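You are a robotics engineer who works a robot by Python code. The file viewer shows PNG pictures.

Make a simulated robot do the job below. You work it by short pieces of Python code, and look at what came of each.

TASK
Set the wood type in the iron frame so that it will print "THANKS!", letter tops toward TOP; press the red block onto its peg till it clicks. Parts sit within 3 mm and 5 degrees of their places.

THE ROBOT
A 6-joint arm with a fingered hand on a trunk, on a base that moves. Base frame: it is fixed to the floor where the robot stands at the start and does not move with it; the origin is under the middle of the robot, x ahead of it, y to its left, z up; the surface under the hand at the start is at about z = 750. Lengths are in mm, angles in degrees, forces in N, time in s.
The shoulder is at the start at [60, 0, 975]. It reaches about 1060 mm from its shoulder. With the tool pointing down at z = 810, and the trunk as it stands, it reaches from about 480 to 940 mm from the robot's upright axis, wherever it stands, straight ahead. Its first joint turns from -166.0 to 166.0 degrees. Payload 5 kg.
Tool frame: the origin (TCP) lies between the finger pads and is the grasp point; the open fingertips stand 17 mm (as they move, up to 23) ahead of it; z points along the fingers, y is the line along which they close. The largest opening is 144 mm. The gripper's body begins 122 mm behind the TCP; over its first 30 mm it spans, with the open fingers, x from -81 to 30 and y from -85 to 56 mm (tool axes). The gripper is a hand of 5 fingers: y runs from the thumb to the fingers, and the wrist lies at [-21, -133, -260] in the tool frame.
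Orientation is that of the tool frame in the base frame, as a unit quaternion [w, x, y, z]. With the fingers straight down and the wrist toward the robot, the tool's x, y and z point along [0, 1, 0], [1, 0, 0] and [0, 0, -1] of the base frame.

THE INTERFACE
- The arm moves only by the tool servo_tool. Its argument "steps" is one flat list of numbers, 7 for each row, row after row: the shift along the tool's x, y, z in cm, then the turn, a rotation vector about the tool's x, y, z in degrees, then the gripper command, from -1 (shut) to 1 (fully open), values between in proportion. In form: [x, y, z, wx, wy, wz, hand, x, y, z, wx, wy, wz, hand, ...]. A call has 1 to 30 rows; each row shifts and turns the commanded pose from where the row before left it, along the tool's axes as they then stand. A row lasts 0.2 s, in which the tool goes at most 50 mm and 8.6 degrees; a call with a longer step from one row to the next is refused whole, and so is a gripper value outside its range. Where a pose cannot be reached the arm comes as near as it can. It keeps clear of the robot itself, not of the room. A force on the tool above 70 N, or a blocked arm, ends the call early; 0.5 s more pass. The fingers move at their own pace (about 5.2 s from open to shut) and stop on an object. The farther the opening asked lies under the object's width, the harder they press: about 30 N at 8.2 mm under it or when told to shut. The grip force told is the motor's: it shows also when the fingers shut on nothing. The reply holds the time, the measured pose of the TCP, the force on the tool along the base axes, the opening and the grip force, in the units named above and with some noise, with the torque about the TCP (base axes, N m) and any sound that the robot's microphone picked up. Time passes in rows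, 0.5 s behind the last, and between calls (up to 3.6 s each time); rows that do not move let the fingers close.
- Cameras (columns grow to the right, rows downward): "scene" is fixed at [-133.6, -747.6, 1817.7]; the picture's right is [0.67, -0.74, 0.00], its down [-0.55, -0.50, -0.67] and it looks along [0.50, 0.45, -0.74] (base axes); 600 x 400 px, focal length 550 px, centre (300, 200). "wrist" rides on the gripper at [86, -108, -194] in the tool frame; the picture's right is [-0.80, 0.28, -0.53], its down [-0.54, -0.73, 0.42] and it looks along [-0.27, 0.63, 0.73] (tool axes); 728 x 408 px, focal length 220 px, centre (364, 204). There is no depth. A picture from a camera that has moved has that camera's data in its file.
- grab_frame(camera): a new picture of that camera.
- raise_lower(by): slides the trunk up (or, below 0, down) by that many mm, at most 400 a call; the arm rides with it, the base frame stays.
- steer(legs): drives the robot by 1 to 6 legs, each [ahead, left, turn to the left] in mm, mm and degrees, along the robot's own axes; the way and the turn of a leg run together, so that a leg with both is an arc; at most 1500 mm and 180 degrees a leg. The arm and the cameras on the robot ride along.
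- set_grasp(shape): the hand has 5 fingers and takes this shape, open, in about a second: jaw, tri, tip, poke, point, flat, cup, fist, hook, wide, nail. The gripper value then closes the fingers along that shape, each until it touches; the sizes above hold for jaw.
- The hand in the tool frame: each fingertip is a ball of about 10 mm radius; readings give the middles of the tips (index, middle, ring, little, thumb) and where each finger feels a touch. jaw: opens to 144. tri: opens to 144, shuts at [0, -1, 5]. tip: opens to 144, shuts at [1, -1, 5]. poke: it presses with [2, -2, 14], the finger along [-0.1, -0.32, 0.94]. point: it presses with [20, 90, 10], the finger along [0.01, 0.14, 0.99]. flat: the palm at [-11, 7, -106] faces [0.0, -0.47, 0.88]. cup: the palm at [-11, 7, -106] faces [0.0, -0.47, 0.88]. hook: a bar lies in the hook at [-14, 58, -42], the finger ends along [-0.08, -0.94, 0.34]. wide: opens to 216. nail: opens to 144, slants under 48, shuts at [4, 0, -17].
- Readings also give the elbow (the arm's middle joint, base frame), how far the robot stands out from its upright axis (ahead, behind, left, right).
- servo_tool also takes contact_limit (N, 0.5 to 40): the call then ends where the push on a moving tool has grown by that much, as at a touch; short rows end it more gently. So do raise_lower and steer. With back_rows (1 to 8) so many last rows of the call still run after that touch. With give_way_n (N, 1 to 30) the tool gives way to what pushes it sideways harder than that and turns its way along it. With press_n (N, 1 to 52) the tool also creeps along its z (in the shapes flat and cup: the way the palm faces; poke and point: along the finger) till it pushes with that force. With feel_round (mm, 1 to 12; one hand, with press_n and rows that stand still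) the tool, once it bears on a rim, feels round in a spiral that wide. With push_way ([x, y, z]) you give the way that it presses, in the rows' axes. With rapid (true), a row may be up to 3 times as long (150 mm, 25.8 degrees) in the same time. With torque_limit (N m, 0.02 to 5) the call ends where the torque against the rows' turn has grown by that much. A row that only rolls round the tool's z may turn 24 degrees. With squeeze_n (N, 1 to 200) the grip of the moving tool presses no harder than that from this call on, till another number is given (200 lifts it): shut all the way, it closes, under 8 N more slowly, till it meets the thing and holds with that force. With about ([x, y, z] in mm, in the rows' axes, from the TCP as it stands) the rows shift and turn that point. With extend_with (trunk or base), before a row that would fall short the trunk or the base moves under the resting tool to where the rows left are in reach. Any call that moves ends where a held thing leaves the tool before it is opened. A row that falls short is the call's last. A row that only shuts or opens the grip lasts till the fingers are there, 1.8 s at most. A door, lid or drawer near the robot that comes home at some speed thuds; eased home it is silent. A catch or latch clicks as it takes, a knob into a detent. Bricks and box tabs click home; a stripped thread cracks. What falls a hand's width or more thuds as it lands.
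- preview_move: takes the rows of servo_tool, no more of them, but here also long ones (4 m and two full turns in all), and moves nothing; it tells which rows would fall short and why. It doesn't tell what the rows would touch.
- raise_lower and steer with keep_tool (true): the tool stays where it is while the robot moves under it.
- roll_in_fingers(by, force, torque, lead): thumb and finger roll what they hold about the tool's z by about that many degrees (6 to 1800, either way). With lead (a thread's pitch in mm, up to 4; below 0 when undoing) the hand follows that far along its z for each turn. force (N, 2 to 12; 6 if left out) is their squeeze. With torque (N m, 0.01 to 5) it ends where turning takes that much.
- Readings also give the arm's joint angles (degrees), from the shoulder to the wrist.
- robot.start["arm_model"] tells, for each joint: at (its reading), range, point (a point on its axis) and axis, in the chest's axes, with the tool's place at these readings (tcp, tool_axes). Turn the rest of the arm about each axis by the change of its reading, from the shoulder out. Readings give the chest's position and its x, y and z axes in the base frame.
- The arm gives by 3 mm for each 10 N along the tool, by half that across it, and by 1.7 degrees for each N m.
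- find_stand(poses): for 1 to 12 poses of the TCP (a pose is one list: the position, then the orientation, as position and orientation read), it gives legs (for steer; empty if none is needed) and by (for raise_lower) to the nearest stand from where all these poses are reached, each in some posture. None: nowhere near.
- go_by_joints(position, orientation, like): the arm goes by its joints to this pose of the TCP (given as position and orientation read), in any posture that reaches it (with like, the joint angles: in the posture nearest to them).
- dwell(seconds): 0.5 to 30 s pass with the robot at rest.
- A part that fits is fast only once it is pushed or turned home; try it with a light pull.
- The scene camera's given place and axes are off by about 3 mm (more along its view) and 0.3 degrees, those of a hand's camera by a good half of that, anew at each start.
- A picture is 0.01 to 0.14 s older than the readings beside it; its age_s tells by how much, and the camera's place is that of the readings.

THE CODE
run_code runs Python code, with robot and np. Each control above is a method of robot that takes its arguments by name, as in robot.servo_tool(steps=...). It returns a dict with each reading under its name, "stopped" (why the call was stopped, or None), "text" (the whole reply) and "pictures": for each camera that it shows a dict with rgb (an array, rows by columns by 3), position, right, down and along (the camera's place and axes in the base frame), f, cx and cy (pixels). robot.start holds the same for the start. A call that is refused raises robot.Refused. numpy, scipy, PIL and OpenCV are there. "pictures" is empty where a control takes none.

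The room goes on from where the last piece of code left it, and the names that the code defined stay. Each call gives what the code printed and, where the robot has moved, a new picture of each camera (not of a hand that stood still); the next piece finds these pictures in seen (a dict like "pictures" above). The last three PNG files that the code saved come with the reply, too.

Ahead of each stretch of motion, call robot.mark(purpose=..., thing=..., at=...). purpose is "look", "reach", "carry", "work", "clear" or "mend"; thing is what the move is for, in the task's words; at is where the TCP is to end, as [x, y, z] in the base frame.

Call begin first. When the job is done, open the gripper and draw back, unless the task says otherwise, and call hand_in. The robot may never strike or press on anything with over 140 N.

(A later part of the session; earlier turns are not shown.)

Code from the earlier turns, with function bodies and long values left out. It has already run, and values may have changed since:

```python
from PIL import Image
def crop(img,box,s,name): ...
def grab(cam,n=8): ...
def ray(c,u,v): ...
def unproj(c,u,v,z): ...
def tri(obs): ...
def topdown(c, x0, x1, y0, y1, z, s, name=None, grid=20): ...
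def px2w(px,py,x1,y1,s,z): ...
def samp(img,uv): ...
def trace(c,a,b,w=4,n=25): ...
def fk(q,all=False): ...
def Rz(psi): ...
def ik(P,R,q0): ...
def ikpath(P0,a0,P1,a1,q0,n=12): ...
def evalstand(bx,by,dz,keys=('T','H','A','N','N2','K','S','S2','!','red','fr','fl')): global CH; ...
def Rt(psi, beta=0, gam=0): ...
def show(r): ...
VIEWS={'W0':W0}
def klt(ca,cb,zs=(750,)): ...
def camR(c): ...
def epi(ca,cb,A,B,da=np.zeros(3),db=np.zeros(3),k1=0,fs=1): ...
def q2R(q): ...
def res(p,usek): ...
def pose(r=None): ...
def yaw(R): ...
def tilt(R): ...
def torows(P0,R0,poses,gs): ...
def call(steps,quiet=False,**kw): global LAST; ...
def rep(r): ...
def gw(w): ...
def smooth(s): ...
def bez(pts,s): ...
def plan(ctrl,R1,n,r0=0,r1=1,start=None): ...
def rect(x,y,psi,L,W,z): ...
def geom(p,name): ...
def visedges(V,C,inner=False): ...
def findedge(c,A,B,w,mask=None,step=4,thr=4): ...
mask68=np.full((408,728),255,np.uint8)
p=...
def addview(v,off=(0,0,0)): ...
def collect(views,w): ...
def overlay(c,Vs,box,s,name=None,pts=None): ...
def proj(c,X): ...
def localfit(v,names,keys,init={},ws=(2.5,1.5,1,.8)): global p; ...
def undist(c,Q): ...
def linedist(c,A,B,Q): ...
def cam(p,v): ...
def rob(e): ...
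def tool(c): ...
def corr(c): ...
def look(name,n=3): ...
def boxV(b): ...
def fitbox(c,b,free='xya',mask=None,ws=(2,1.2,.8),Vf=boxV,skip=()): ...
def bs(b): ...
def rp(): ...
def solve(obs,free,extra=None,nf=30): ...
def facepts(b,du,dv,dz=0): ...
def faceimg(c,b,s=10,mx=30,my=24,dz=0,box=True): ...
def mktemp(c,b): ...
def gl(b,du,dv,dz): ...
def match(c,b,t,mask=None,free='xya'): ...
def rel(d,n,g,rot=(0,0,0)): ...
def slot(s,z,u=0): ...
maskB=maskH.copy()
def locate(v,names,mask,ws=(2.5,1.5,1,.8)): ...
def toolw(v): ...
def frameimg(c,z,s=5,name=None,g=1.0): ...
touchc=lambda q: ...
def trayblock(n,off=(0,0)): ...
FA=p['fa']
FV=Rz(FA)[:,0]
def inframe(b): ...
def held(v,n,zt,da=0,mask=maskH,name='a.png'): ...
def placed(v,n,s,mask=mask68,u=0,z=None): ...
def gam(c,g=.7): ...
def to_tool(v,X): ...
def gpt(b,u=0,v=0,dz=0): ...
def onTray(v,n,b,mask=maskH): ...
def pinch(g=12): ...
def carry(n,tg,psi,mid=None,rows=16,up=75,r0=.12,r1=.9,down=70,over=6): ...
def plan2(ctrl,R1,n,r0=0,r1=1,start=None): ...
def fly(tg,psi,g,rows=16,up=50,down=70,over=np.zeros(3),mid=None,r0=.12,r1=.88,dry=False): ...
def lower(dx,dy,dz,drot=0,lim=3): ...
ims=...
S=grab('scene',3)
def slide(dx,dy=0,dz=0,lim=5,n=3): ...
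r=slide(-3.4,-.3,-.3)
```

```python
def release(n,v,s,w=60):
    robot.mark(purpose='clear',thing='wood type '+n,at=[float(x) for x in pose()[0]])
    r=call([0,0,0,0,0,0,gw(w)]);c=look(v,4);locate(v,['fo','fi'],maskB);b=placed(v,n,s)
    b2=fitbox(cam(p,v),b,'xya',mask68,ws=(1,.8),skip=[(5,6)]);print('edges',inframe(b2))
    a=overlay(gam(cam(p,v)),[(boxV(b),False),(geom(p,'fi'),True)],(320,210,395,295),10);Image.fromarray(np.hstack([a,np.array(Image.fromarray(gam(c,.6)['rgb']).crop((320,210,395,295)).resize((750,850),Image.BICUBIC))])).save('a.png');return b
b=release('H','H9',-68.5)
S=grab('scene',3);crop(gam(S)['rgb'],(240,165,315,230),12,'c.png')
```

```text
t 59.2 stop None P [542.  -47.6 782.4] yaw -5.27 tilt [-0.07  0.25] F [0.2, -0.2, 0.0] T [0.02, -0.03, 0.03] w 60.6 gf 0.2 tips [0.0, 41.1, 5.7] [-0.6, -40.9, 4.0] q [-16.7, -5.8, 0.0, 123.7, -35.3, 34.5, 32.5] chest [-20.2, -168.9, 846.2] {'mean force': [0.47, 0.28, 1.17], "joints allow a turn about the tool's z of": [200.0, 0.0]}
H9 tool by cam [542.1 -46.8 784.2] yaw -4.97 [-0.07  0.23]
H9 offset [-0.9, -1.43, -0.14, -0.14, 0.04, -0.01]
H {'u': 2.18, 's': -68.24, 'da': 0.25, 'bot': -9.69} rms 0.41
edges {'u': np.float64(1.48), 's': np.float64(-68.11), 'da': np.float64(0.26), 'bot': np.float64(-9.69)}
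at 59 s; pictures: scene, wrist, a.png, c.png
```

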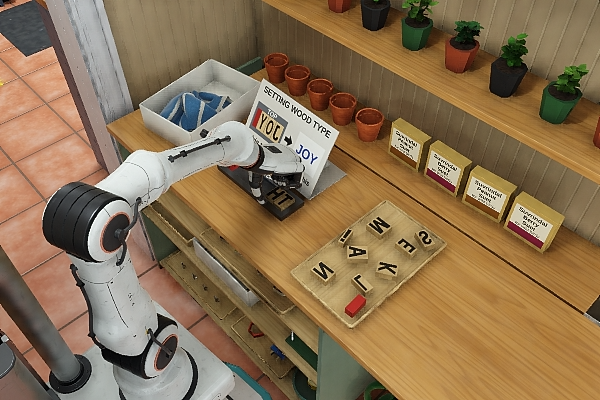

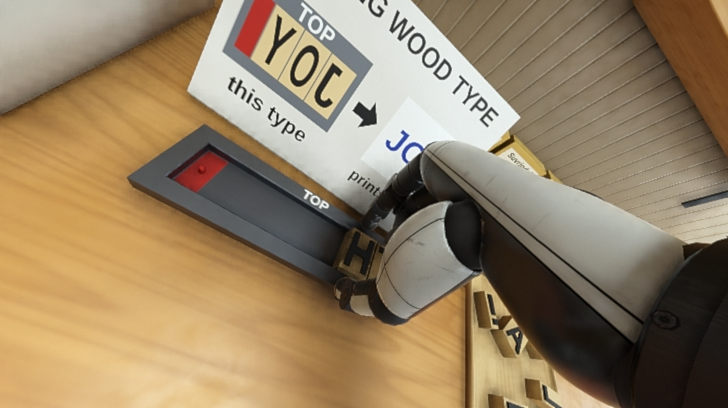

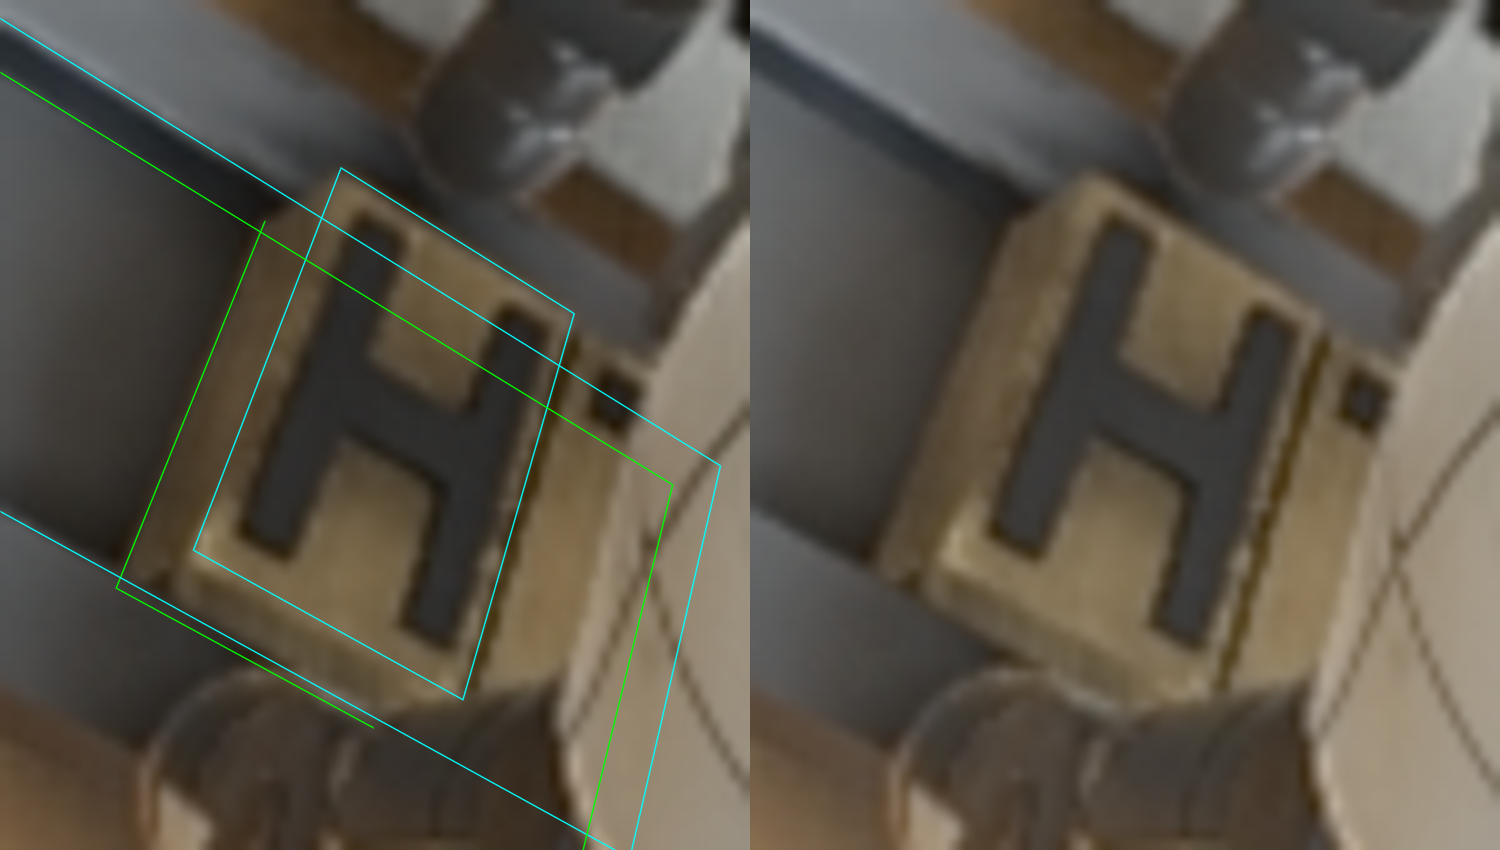

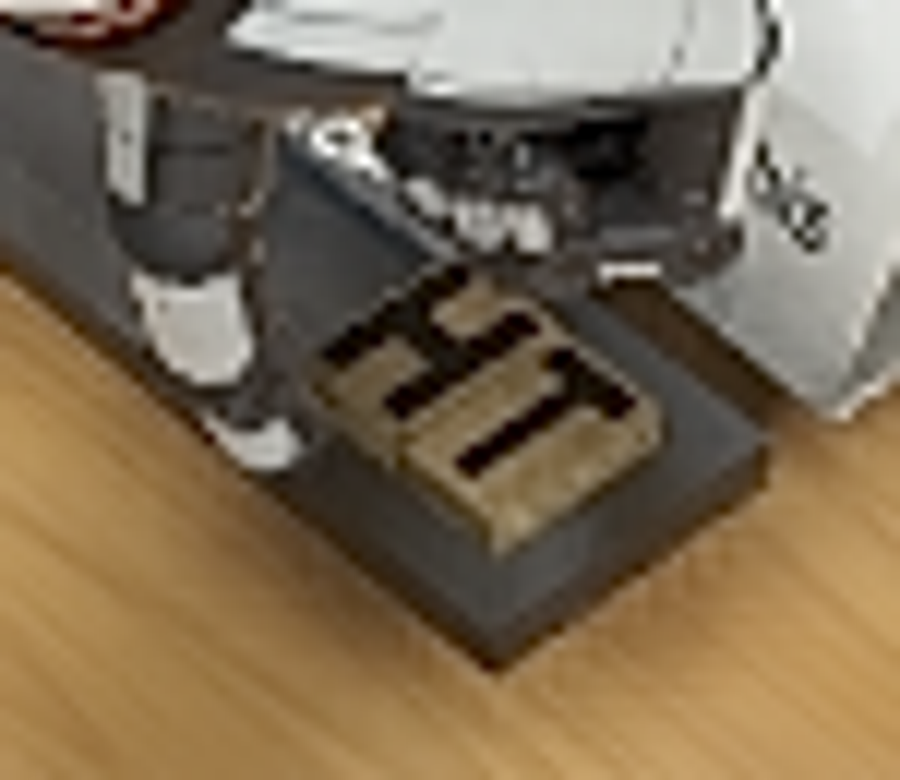

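```python
def approach(n,v,refs,psi=None,off=(1,0),w=60,rows=15,z=798,**kw):
    b=trayblock(n);psi=b['a'] if psi is None else psi
    robot.mark(purpose='reach',thing='wood type '+n,at=[float(b['x']),float(b['y']),779.])
    r=fly([b['x']+off[0],b['y']+off[1],z],psi,w if isinstance(w,list) else gw(w),rows=rows,up=35,down=45,**kw)
    c=look(v,3);locate(v,list(refs),mask68,(2.5,1.5,1,.8));b=onTray(v,n,b,mask68)
    overlay(gam(cam(p,v)),[(boxV(b),False)]+[(geom(p,k),False) for k in refs if k!=n],(240,150,460,370),4,'a.png');return b
bA=approach('A','A1','N!MKJES')
```

```text
first [[-0.0, -0.0, 2.0], [-0.0, -1.0, 9.0], [-0.0, -8.0, 18.0], [-1.0, -26.0, 27.0]] last [[1.0, 28.0, 21.0], [0.0, 10.0, 15.0], [0.0, 1.0, 7.0], [0.0, 0.0, 2.0], [0.0, 0.0, 0.0]]
t 62.5 stop None P [ 534.3 -325.5  798.2] yaw -50.48 tilt [0.22 0.08] F [-0.8, -0.1, 1.2] T [0.02, -0.02, -0.02] w 60.1 gf 0.0 tips [0.2, 40.0, 6.4] [-0.6, -40.9, 4.0] q [10.0, -4.7, 0.0, 120.3, -48.9, 47.0, 51.6] chest [-20.1, -169.3, 846.3] {"joints allow a turn about the tool's z of": [190.0, -20.0]}
A1 tool by cam [ 533.5 -325.3  798.2] yaw -50.30 [0.31 0.24]
A1 offset [-1.61, 0.9, -0.33, -0.05, 0.11, 0.0]
A {'x': 530.78, 'y': -324.4, 'a': -51.07, 'w': 37.68, 'L': 48.4, 'z': 776.84, 'h': 18.4, 'rms': 0.47} in tool [-0.54 -0.61 21.18] dyaw -0.77
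at 63 s; pictures: scene, wrist, a.png
```

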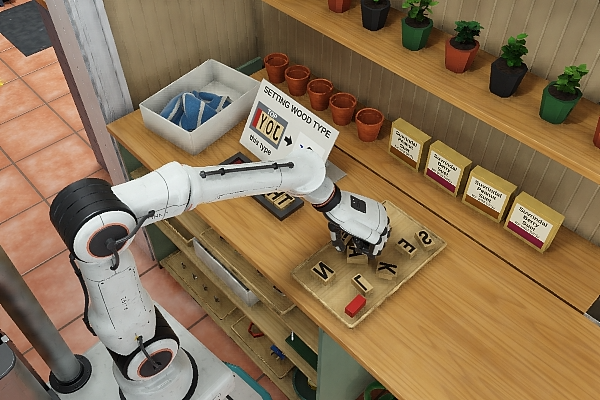

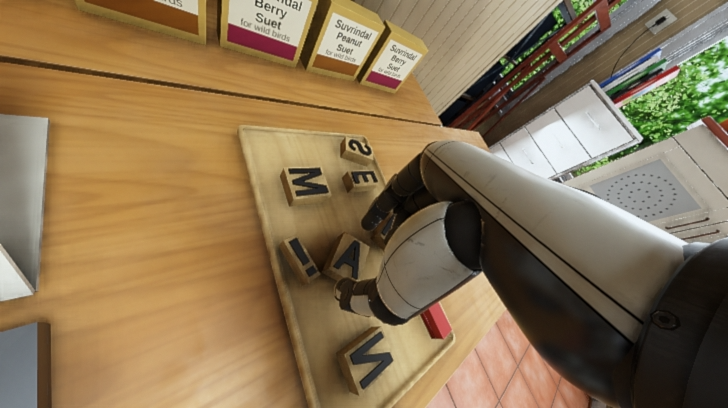

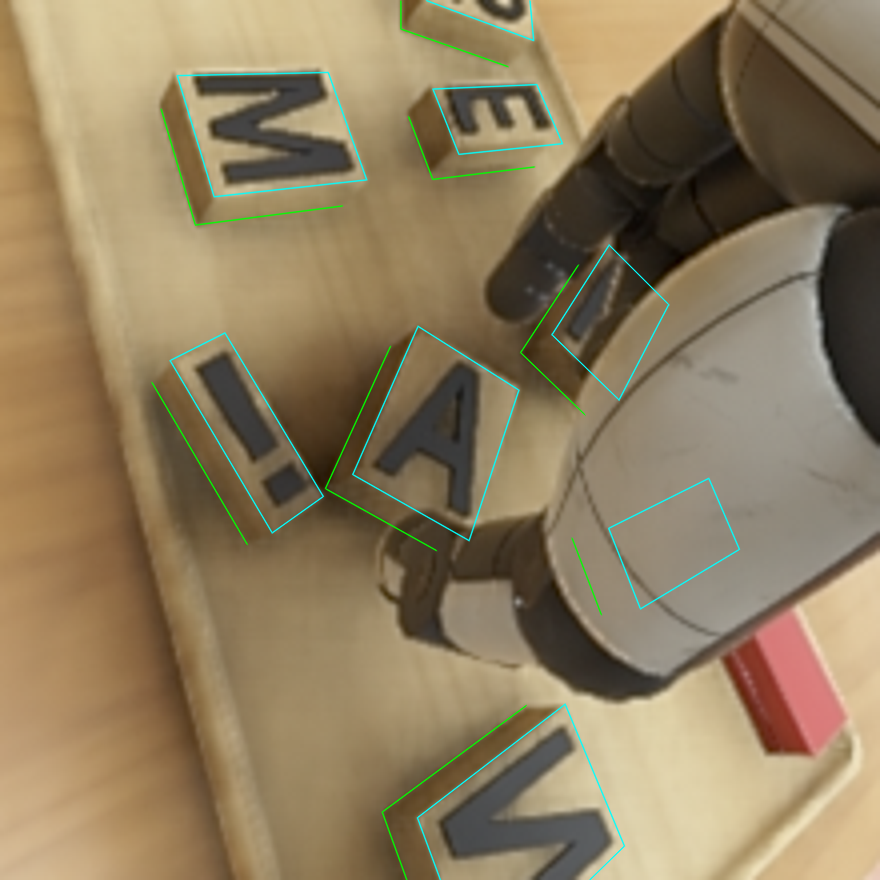

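```python
def take(n,v,b,refs,w=60,dpsi=0,zt=2.2,uo=-1.2,vo=0,g=12):
    X=gpt(b,0,0,zt)+Rz(b['a']+dpsi)@[vo,uo,0];d=to_tool(v,X);dy=b['a']+dpsi-yaw(toolw(v)[1])
    st=[d[0]/10,d[1]/10,.3,0,0,-dy,gw(w)]+[0,0,(d[2]-7)/30,0,0,0,gw(w)]*3+[0,0,.25,0,0,0,gw(w),0,0,.15,0,0,0,gw(w)]
    r=call([float(x) for x in st],contact_limit=3)
    c=look(v+'b',2);locate(v+'b',list(refs),mask68,(2.5,1.5,1,.8));b2=onTray(v+'b',n,b);dd=to_tool(v+'b',gpt(b2))
    assert not r['stopped'] and b2['rms']<.7 and np.abs(dd[:2]).max()<5,'check'
    assert pinch(g),'no grip'
    c=look(v+'c',2);locate(v+'c',list(refs),mask68,(2.5,1.5,1,.8));b2=onTray(v+'c',n,b2)
    return to_tool(v+'c',gpt(b2)),b2['a']-yaw(toolw(v+'c')[1])
dA,aA=take('A','A1',{**bA,'a':-50.8},'N!MKJES')
robot.mark(purpose='carry',thing='wood type A',at=[float(x) for x in slot(-33.5-dA[0],784,1.5-dA[1])])
r=fly(slot(-29-dA[0],792,1.3-dA[1]),FA-aA*.5,-1,rows=16,over=FV*8)
c=look('A4',3);locate('A4',['fo','fi'],maskB);b=held('A4','A',dA[2])
```

```text
t 64.2 stop None P [ 531.3 -324.8  780.4] yaw -50.85 tilt [0.18 0.18] F [-0.4, 0.2, -0.4] T [0.06, -0.01, 0.0] w 60.1 gf 0.0 tips [0.2, 40.0, 6.4] [-0.6, -40.9, 4.0] q [9.7, -3.8, 0.0, 122.1, -50.7, 45.0, 55.6] chest [-20.2, -169.3, 846.3] {"joints allow a turn about the tool's z of": [190.0, -20.0]}
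A1b tool by cam [ 531.7 -324.8  779.2] yaw -50.82 [0.36 0.07]
A1b offset [-0.53, 0.49, -3.53, -0.16, -0.04, 0.0]
A {'x': 532.55, 'y': -323.95, 'a': -50.76, 'w': 37.68, 'L': 48.4, 'z': 776.84, 'h': 18.4, 'rms': 0.5} in tool [ 1.58  0.07 -0.73] dyaw 0.06
t 65.9 stop None P [ 531.2 -325.1  780.1] yaw -50.85 tilt [0.07 0.15] F [0.7, -0.3, -0.6] T [0.01, 0.02, -0.03] w 43.1 gf 12.5 tips [1.4, 30.8, 5.6] [-0.3, -32.7, 3.4] q [9.7, -3.8, 0.0, 122.1, -50.7, 45.0, 55.6] chest [-20.2, -169.3, 846.2] {'mean force': [0.0, 0.01, -0.1], 'touch': [[0.6, 23.4, 5.0], None, None, None, [-0.6, -25.7, 4.6]], "joints allow a turn about the tool's z of": [190.0, -20.0]}
A1c tool by cam [ 531.4 -325.1  778.9] yaw -50.84 [0.33 0.09]
A1c offset [-1.53, 0.82, -1.84, -0.13, -0.01, 0.08]
A {'x': 530.97, 'y': -322.58, 'a': -49.54, 'w': 37.68, 'L': 48.4, 'z': 776.84, 'h': 18.4, 'rms': 0.55} in tool [ 2.   -1.12  0.54] dyaw 1.22
first [[0.0, 0.0, 3.0], [0.0, 1.0, 10.0], [0.0, 6.0, 22.0], [1.0, 21.0, 34.0]] last [[-1.0, -21.0, 31.0], [-0.0, -5.0, 20.0], [0.0, 0.0, 9.0], [0.0, 0.0, 2.0], [0.0, 0.0, 0.0]]
t 69.6 stop None P [548.6 -14.2 790.6] yaw -5.75 tilt [ 0.24 -0.09] F [0.1, 0.6, -0.4] T [0.03, 0.01, -0.02] w 43.3 gf 11.7 tips [0.6, 30.3, 6.2] [-1.4, -33.7, 3.8] q [-21.6, -3.6, 0.0, 120.4, -40.6, 38.5, 38.8] chest [-20.1, -168.8, 846.3] {'touch': [[1.9, 23.1, 6.3], None, None, None, [-0.6, -24.6, 4.2]], "joints allow a turn about the tool's z of": [200.0, -10.0]}
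A4 tool by cam [548.  -13.5 791.1] yaw -5.64 [ 0.21 -0.22]
A4 offset [-0.85, -0.96, 0.39, -0.0, -0.01, -0.01]
glyph {'u': np.float64(1.57), 's': np.float64(-29.68), 'da': np.float64(-0.1), 'bot': np.float64(3.63)} rms 0.49 in tool [ 0.99 -1.06  0.53] tool [547.17 -14.46 791.53]
edges {'u': np.float64(1.61), 's': np.float64(-29.66), 'da': np.float64(0.99), 'bot': np.float64(3.63)}
at 70 s; pictures: scene, wrist, a.png
```

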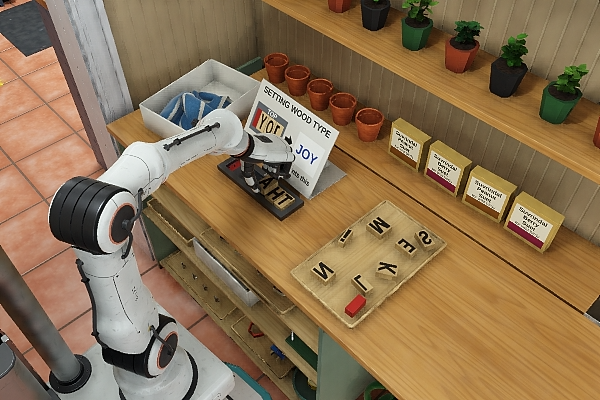

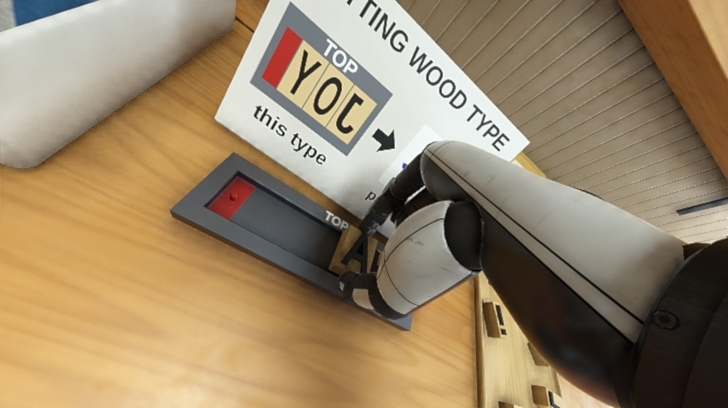

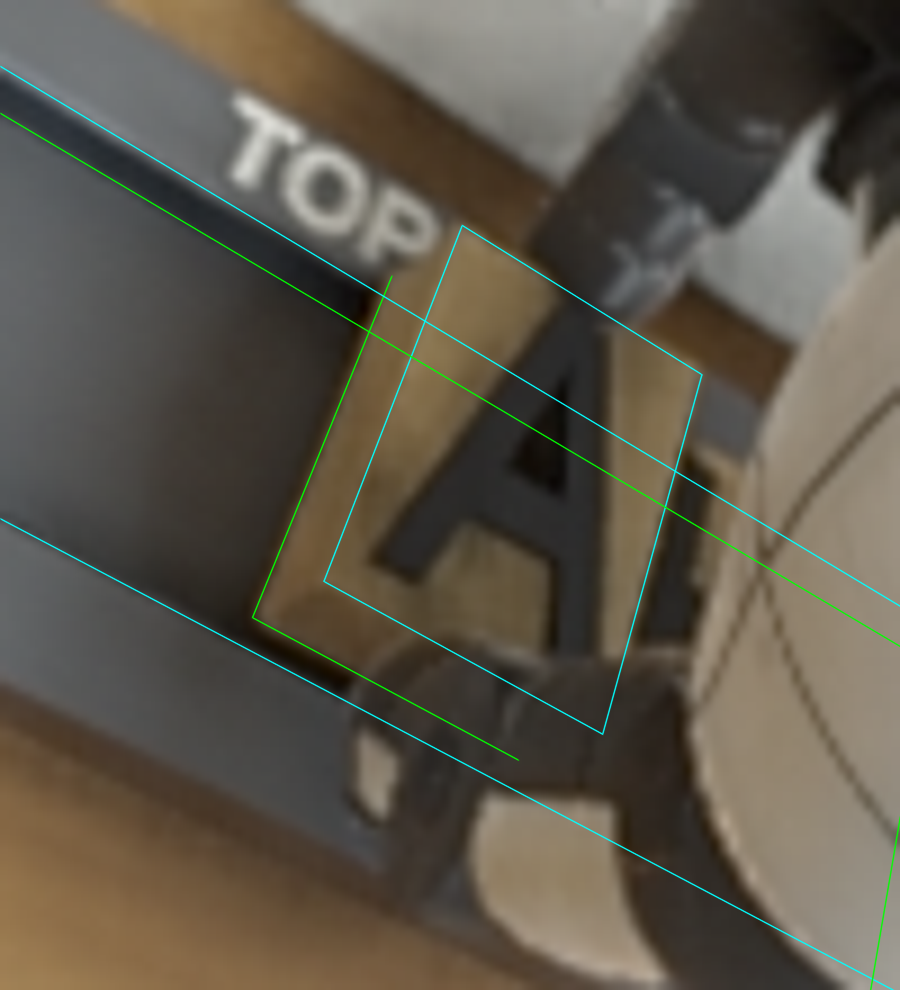

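```python
r=lower(-.5,-.7,6.6,-.3,lim=4)
c=look('A5',3);locate('A5',['fo','fi'],maskB);b=held('A5','A',2.3)
```

```text
t 71.1 stop stopped in row 4: the force on the tool changed by as much as was asked; the commanded pose now lies on the row's line, as far along as the tool got P [548.  -13.9 788.7] yaw -5.75 tilt [ 0.24 -0.09] F [-2.2, -0.9, 0.8] T [0.01, 0.01, 0.04] w 43.2 gf 11.8 tips [0.5, 30.3, 4.5] [0.7, -33.4, 3.4] q [-21.6, -3.4, 0.0, 120.6, -40.9, 37.9, 39.4] chest [-20.2, -168.8, 846.2] {'touch': [[0.1, 23.4, 5.2], None, None, None, [0.9, -25.2, 4.1]], "joints allow a turn about the tool's z of": [200.0, -10.0], 'stopped in row 4': "the force on the tool changed by as much as was asked; the commanded pose now lies on the row's line, as far along as the tool got"}
A5 tool by cam [547.9 -13.6 787.2] yaw -5.70 [ 0.13 -0.23]
A5 offset [-0.99, -0.65, 0.84, -0.03, -0.05, 0.04]
glyph {'u': np.float64(1.94), 's': np.float64(-30.45), 'da': np.float64(-1.71), 'bot': np.float64(-1.48)} rms 0.49 in tool [ 0.05 -0.6   2.29] tool [547.11 -14.26 788.18]
edges {'u': np.float64(2.25), 's': np.float64(-30.45), 'da': np.float64(0.01), 'bot': np.float64(-1.48)}
at 71 s; pictures: scene, wrist, a.png
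```

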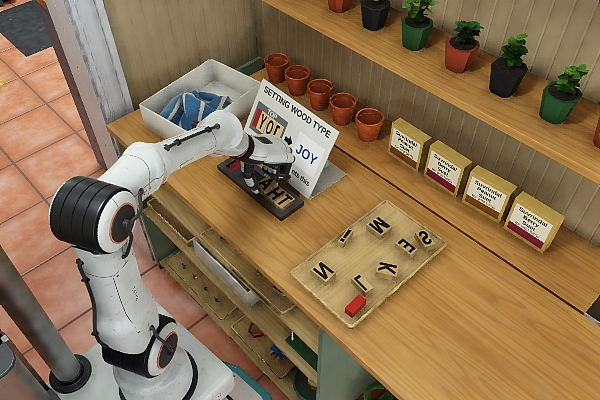

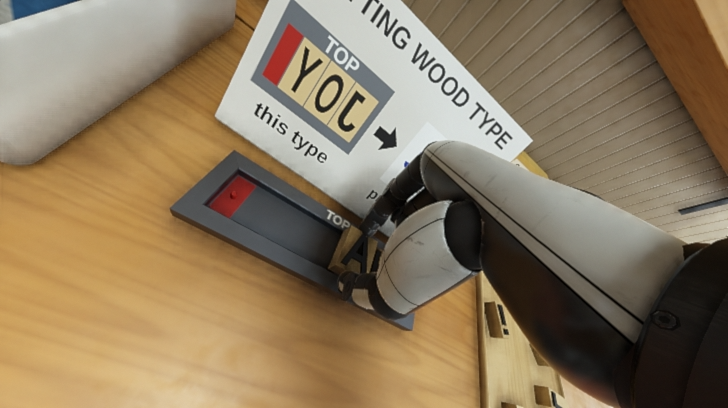

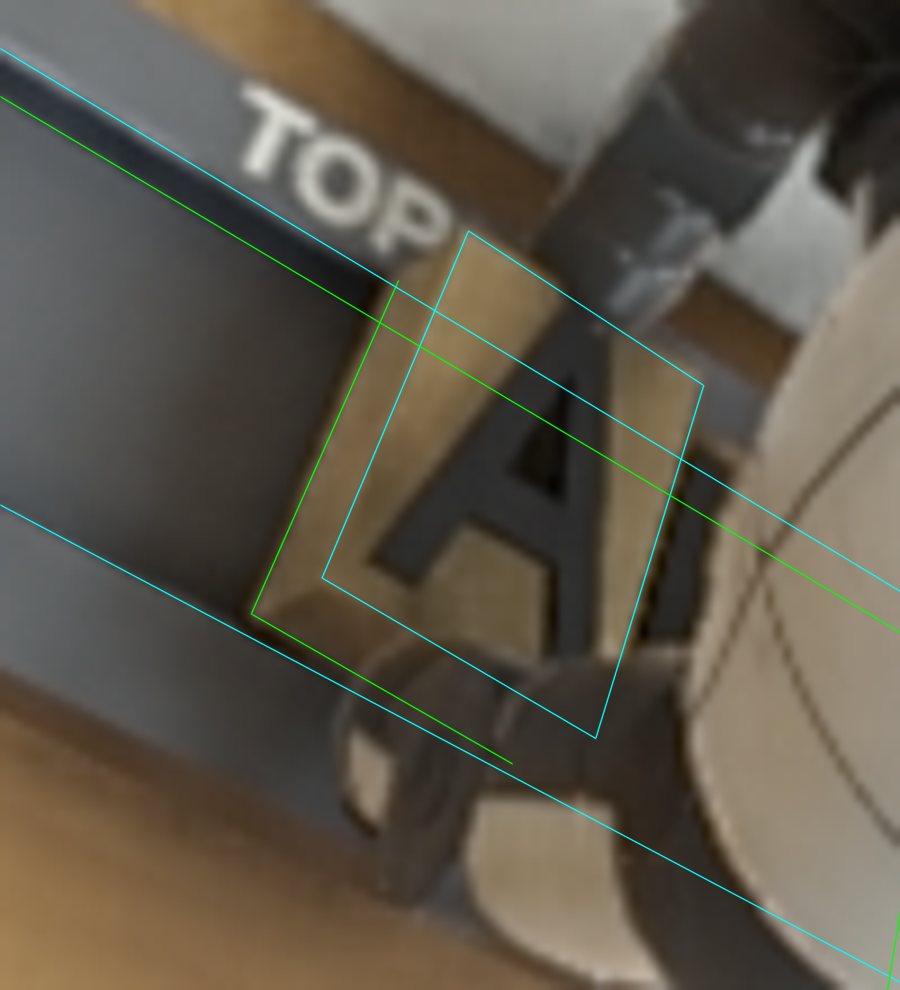

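```python
r=call([0,-.08,.08,0,0,0,-1, 0,-.04,.12,0,0,0,-1, 0,0,.1,0,0,0,-1],contact_limit=6)
c=look('A6',3);locate('A6',['fo','fi'],maskB);b=held('A6','A',2.3)
if not r['stopped']:
    r=slide(-34.6-inframe(b)['s'])
    c=look('A7',3);locate('A7',['fo','fi'],maskB);b=held('A7','A',2.3,name='b.png')
```

```text
t 71.9 stop None P [546.5 -14.4 786.6] yaw -5.75 tilt [ 0.24 -0.09] F [0.5, -0.1, -0.5] T [-0.02, -0.01, -0.02] w 43.0 gf 12.1 tips [0.5, 30.3, 4.5] [0.7, -33.4, 3.4] q [-21.6, -3.5, 0.0, 121.1, -41.1, 37.5, 39.9] chest [-20.1, -168.8, 846.2] {'touch': [[0.6, 22.9, 7.1], None, None, None, [-0.4, -25.8, 4.6]], "joints allow a turn about the tool's z of": [200.0, -10.0]}
A6 tool by cam [546.1 -15.9 785.1] yaw -5.66 [ 0.27 -0.25]
A6 offset [-0.23, 0.55, 0.92, 0.04, -0.04, 0.02]
glyph {'u': np.float64(1.0), 's': np.float64(-31.33), 'da': np.float64(-1.52), 'bot': np.float64(-3.62)} rms 0.48 in tool [ 0.19 -0.57  2.29] tool [546.05 -15.2  786.03]
edges {'u': np.float64(1.87), 's': np.float64(-31.39), 'da': np.float64(-0.4), 'bot': np.float64(-3.62)}
t 73.1 stop None P [546.2 -18.7 785.2] yaw -5.75 tilt [ 0.24 -0.09] F [-0.3, -0.1, -0.1] T [-0.01, 0.02, 0.02] w 43.0 gf 12.1 tips [0.5, 30.3, 4.5] [0.7, -33.4, 3.4] q [-21.2, -3.8, 0.0, 121.4, -40.7, 37.3, 39.3] chest [-20.1, -168.8, 846.2] {'mean force': [0.1, -0.38, -0.29], 'touch': [[-0.2, 22.8, 5.9], None, None, None, [0.1, -25.5, 4.3]], "joints allow a turn about the tool's z of": [200.0, -10.0]}
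A7 tool by cam [545.6 -17.4 786.6] yaw -5.66 [ 0.26 -0.21]
A7 offset [-0.4, -1.26, -0.52, 0.03, -0.02, 0.01]
glyph {'u': np.float64(0.51), 's': np.float64(-34.72), 'da': np.float64(-1.73), 'bot': np.float64(-3.57)} rms 0.49 in tool [ 0.19 -0.55  2.29] tool [545.26 -18.53 786.09]
edges {'u': np.float64(1.46), 's': np.float64(-34.73), 'da': np.float64(-0.27), 'bot': np.float64(-3.57)}
at 73 s; pictures: scene, wrist, a.png, b.png
```

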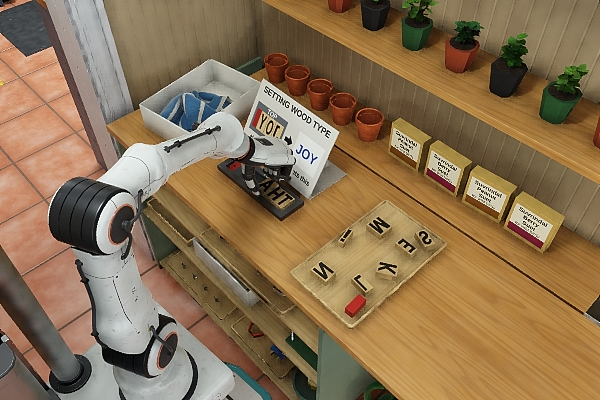

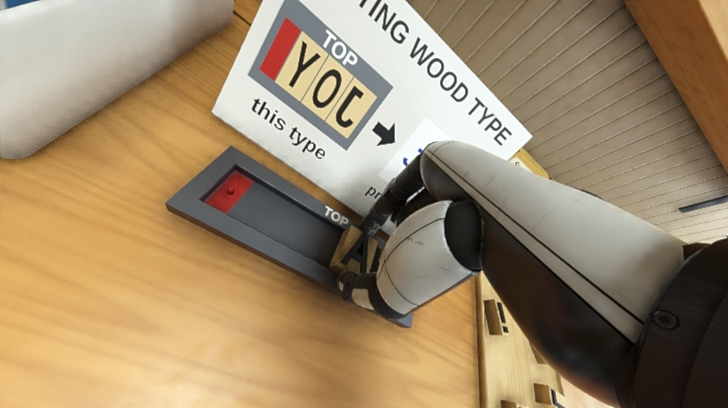

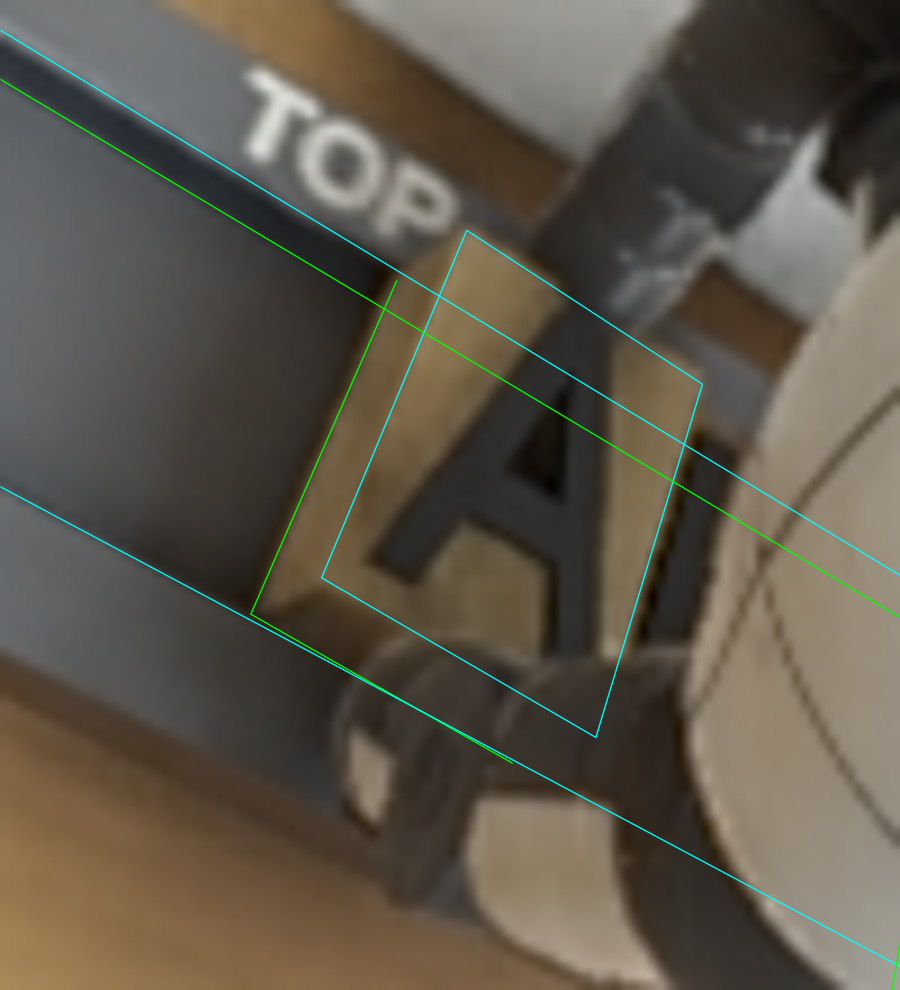

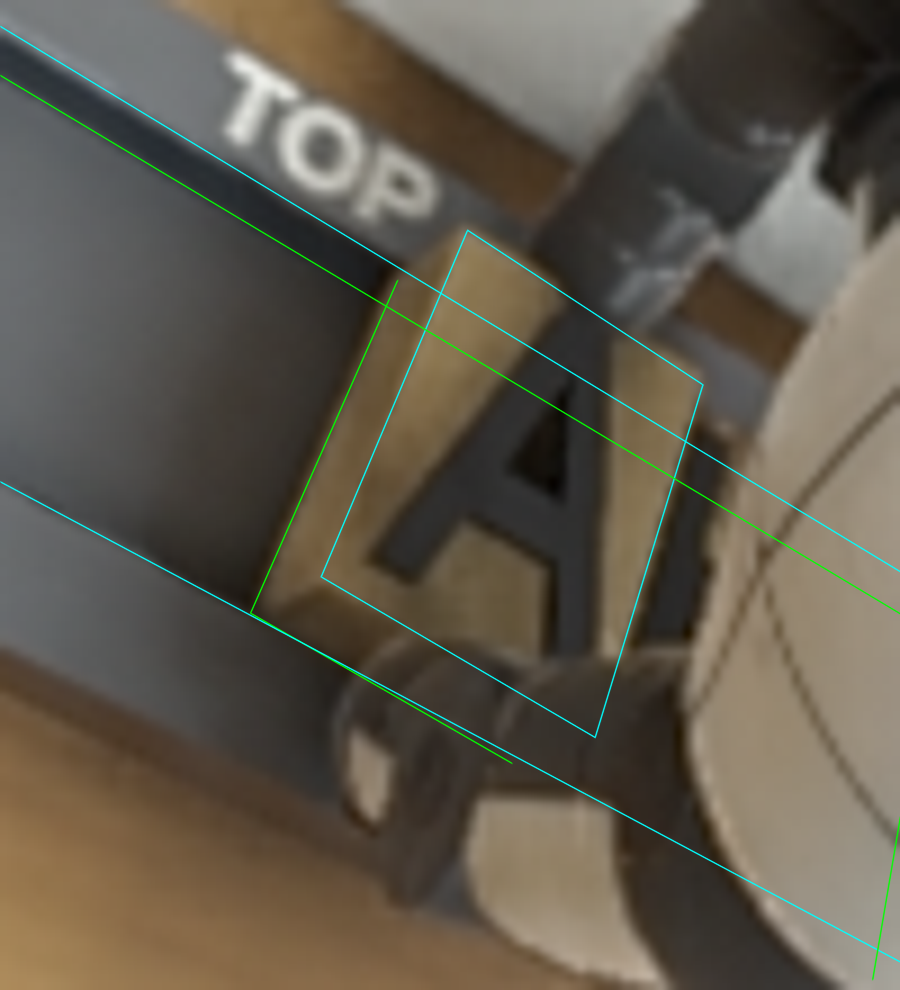

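```python
r=call([-.1,0,.06,0,0,0,-1]+[-.08,0,0,0,0,0,-1]*2+[0,0,0,0,0,0,-1]*2,contact_limit=2)
c=look('A8',3);locate('A8',['fo','fi'],maskB);b=held('A8','A',2.3,name='b.png')
b=release('A','A9',inframe(b)['s'])
S=grab('scene',3);crop(gam(S)['rgb'],(230,155,315,230),12,'c.png')
```

```text
t 74.3 stop stopped in row 3: the force on the tool changed by as much as was asked; the commanded pose now lies on the row's line, as far along as the tool got P [546.1 -19.1 784.7] yaw -5.75 tilt [ 0.4 -0.1] F [1.8, 1.1, 0.0] T [0.01, -0.02, 0.06] w 43.0 gf 11.4 tips [0.5, 30.3, 4.5] [0.0, -33.2, 4.7] q [-21.0, -3.9, 0.0, 121.6, -40.6, 37.0, 39.3] chest [-20.1, -168.7, 846.3] {'touch': [[0.4, 22.6, 6.6], None, None, None, [0.6, -25.4, 3.8]], "joints allow a turn about the tool's z of": [200.0, -10.0], 'stopped in row 3': "the force on the tool changed by as much as was asked; the commanded pose now lies on the row's line, as far along as the tool got"}
A8 tool by cam [545.6 -19.2 784.3] yaw -5.64 [ 0.21 -0.22]
A8 offset [-0.85, -0.65, 0.43, 0.01, -0.04, 0.02]
glyph {'u': np.float64(0.48), 's': np.float64(-35.77), 'da': np.float64(-1.31), 'bot': np.float64(-4.85)} rms 0.49 in tool [ 0.37 -0.36  2.29] tool [544.94 -19.74 784.81]
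edges {'u': np.float64(1.41), 's': np.float64(-35.72), 'da': np.float64(-0.26), 'bot': np.float64(-4.85)}
t 75.8 stop None P [545.9 -19.5 784.5] yaw -5.75 tilt [ 0.24 -0.09] F [1.4, 0.4, -0.3] T [0.0, 0.02, 0.04] w 59.8 gf 0.2 tips [-0.5, 39.5, 6.8] [1.0, -41.7, 4.5] q [-21.0, -3.9, 0.0, 121.7, -40.7, 37.0, 39.4] chest [-20.2, -168.8, 846.3] {'mean force': [0.2, 0.32, 0.05], "joints allow a turn about the tool's z of": [200.0, -10.0]}
A9 tool by cam [545.4 -19.5 784.2] yaw -5.70 [ 0.16 -0.23]
A9 offset [-0.84, -0.7, 0.43, 0.0, -0.03, 0.04]
A {'u': 0.53, 's': -35.4, 'da': -1.58, 'bot': -9.69} rms 0.42
edges {'u': np.float64(0.67), 's': np.float64(-34.77), 'da': np.float64(-0.04), 'bot': np.float64(-9.69)}
at 76 s; pictures: scene, wrist, b.png, a.png, c.png
```

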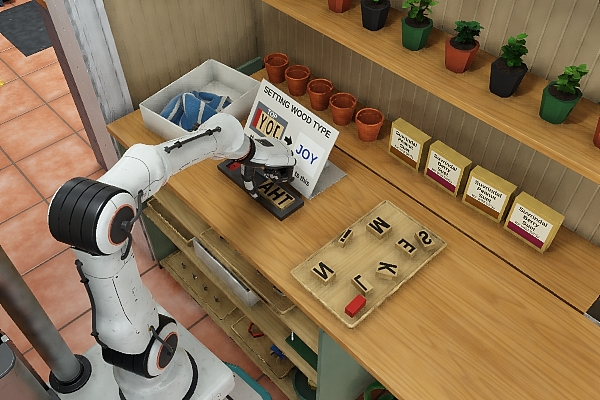

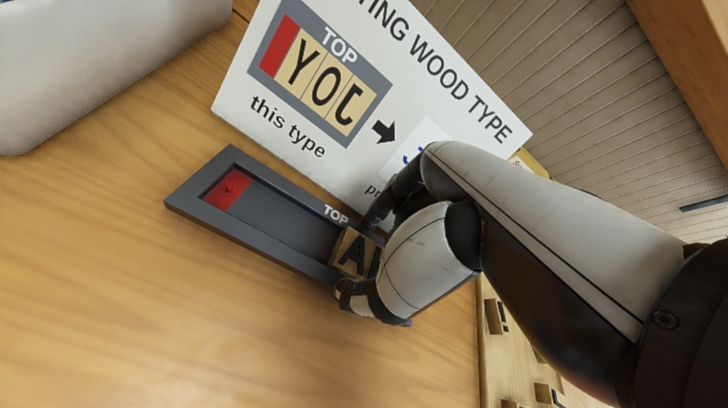

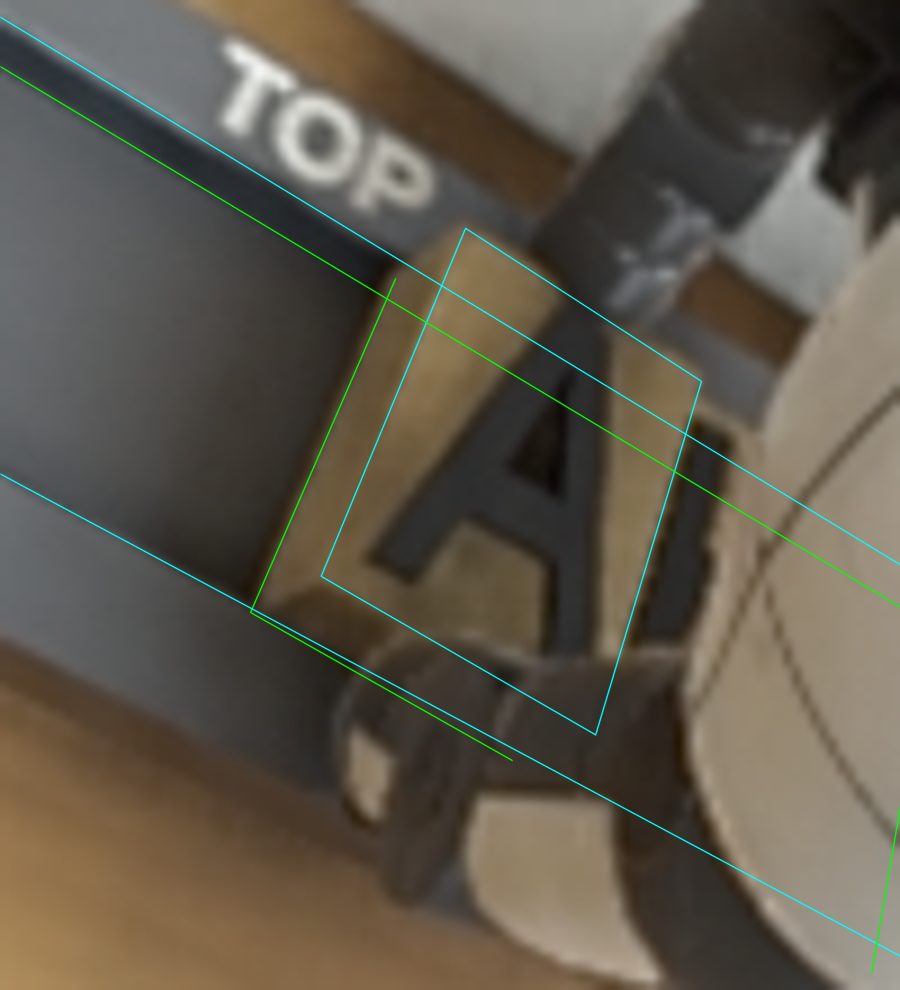

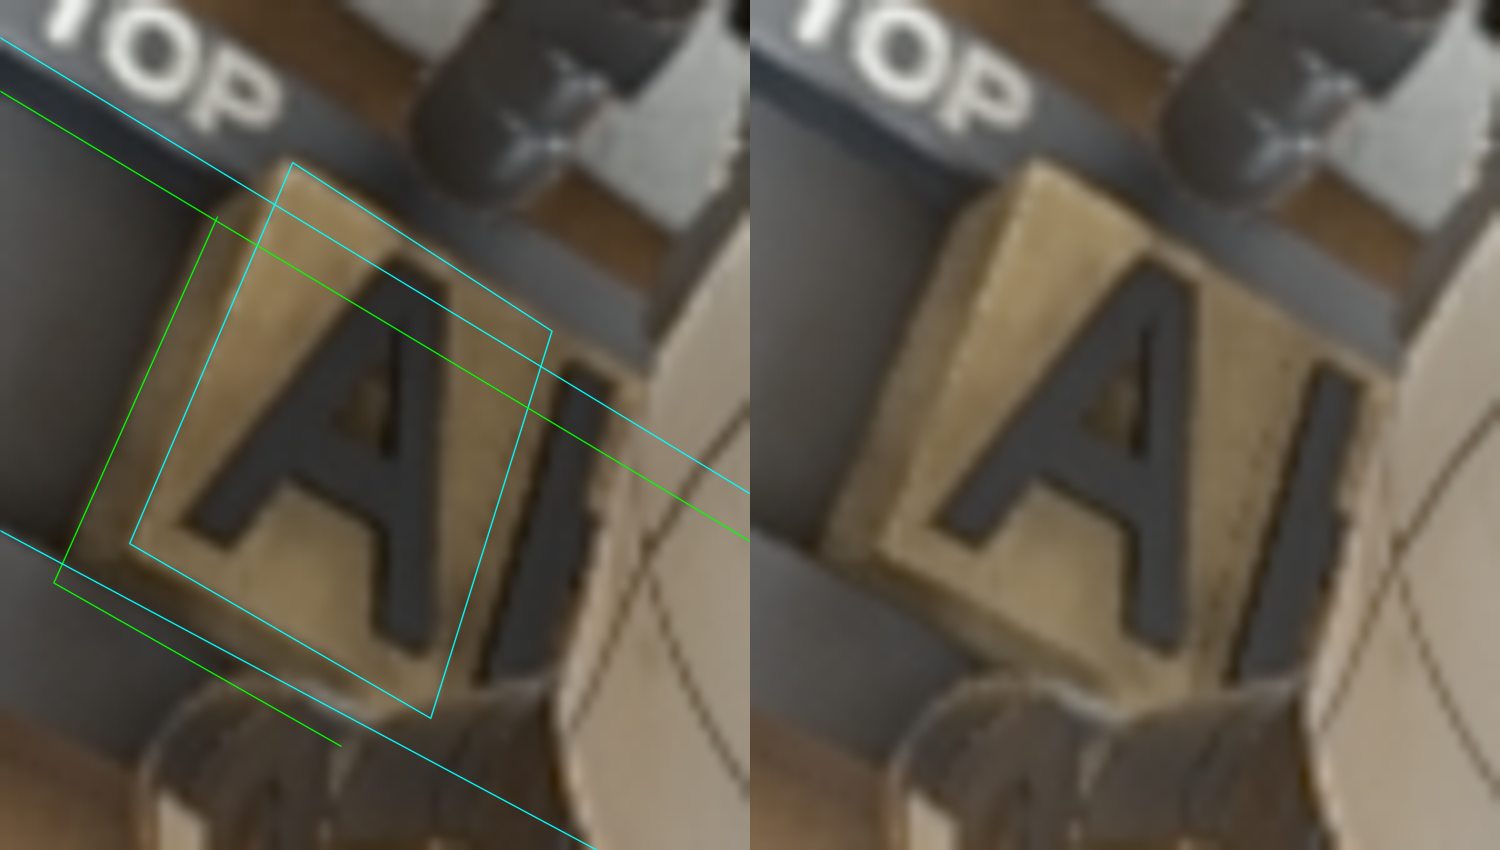

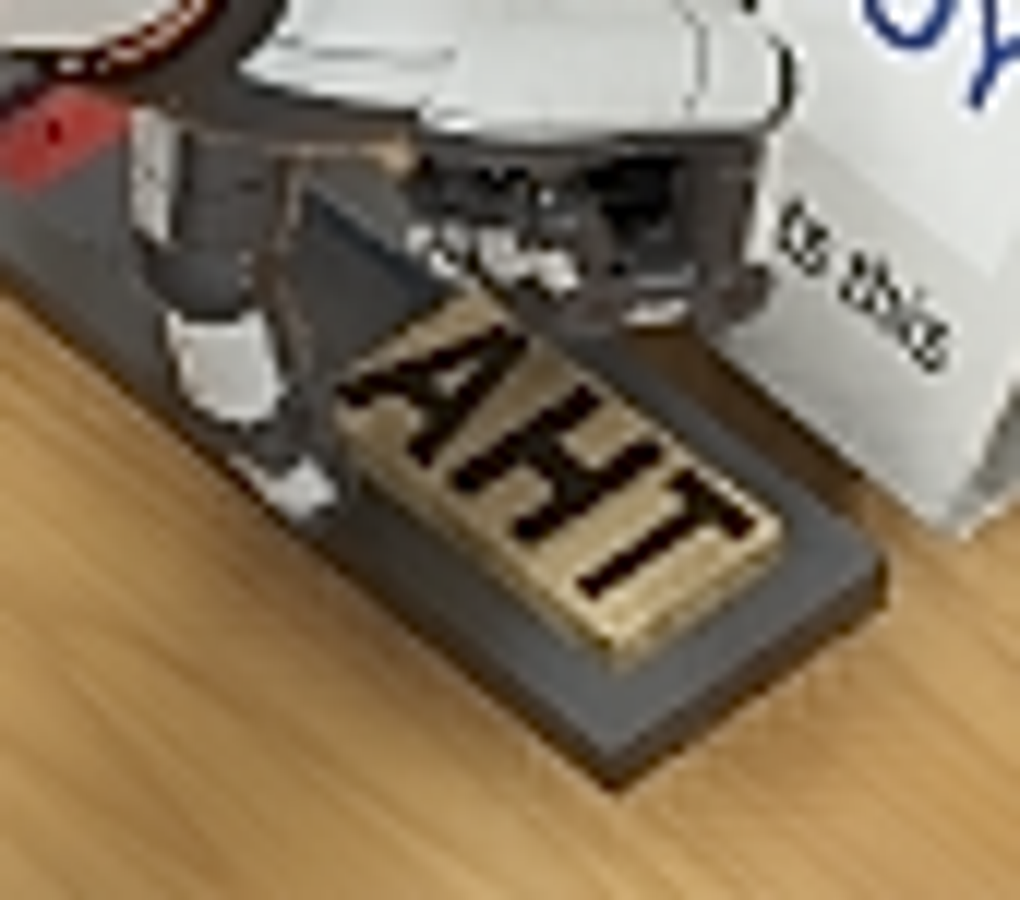

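```python
bK=approach('K','K1','N!MEJ',psi=p['Ka']-90,off=(1,0),w=[gw(60)]*3+[gw(44)]*14,rows=17)
```

```text
first [[-0.0, -0.0, 2.0], [-0.0, -1.0, 7.0], [-0.0, -8.0, 16.0], [-0.0, -26.0, 24.0]] last [[0.0, 28.0, 19.0], [0.0, 9.0, 13.0], [0.0, 1.0, 6.0], [0.0, 0.0, 2.0], [0.0, 0.0, 0.0]]
t 80.1 stop None P [ 539.6 -405.3  799.1] yaw 25.89 tilt [-0.06 -0.1 ] F [0.4, 0.4, 0.0] T [0.02, 0.04, 0.02] w 42.7 gf 0.1 tips [0.1, 32.3, 6.2] [-0.4, -33.0, 3.3] q [38.8, 11.0, 0.0, 102.1, 22.4, 66.3, -102.7] chest [-19.7, -170.1, 844.9] {"joints allow a turn about the tool's z of": [40.0, -60.0]}
K1 tool by cam [ 538.9 -404.8  799.8] yaw 25.99 [-0.12 -0.01]
K1 offset [-0.23, -0.4, -1.29, 0.03, 0.3, 0.06]
K {'x': 539.01, 'y': -405.75, 'a': 115.5, 'w': 31.34, 'L': 48.4, 'z': 776.84, 'h': 18.4, 'rms': 0.51} in tool [-1.36  0.94 20.98] dyaw 89.44
at 80 s; pictures: scene, wrist, a.png
```

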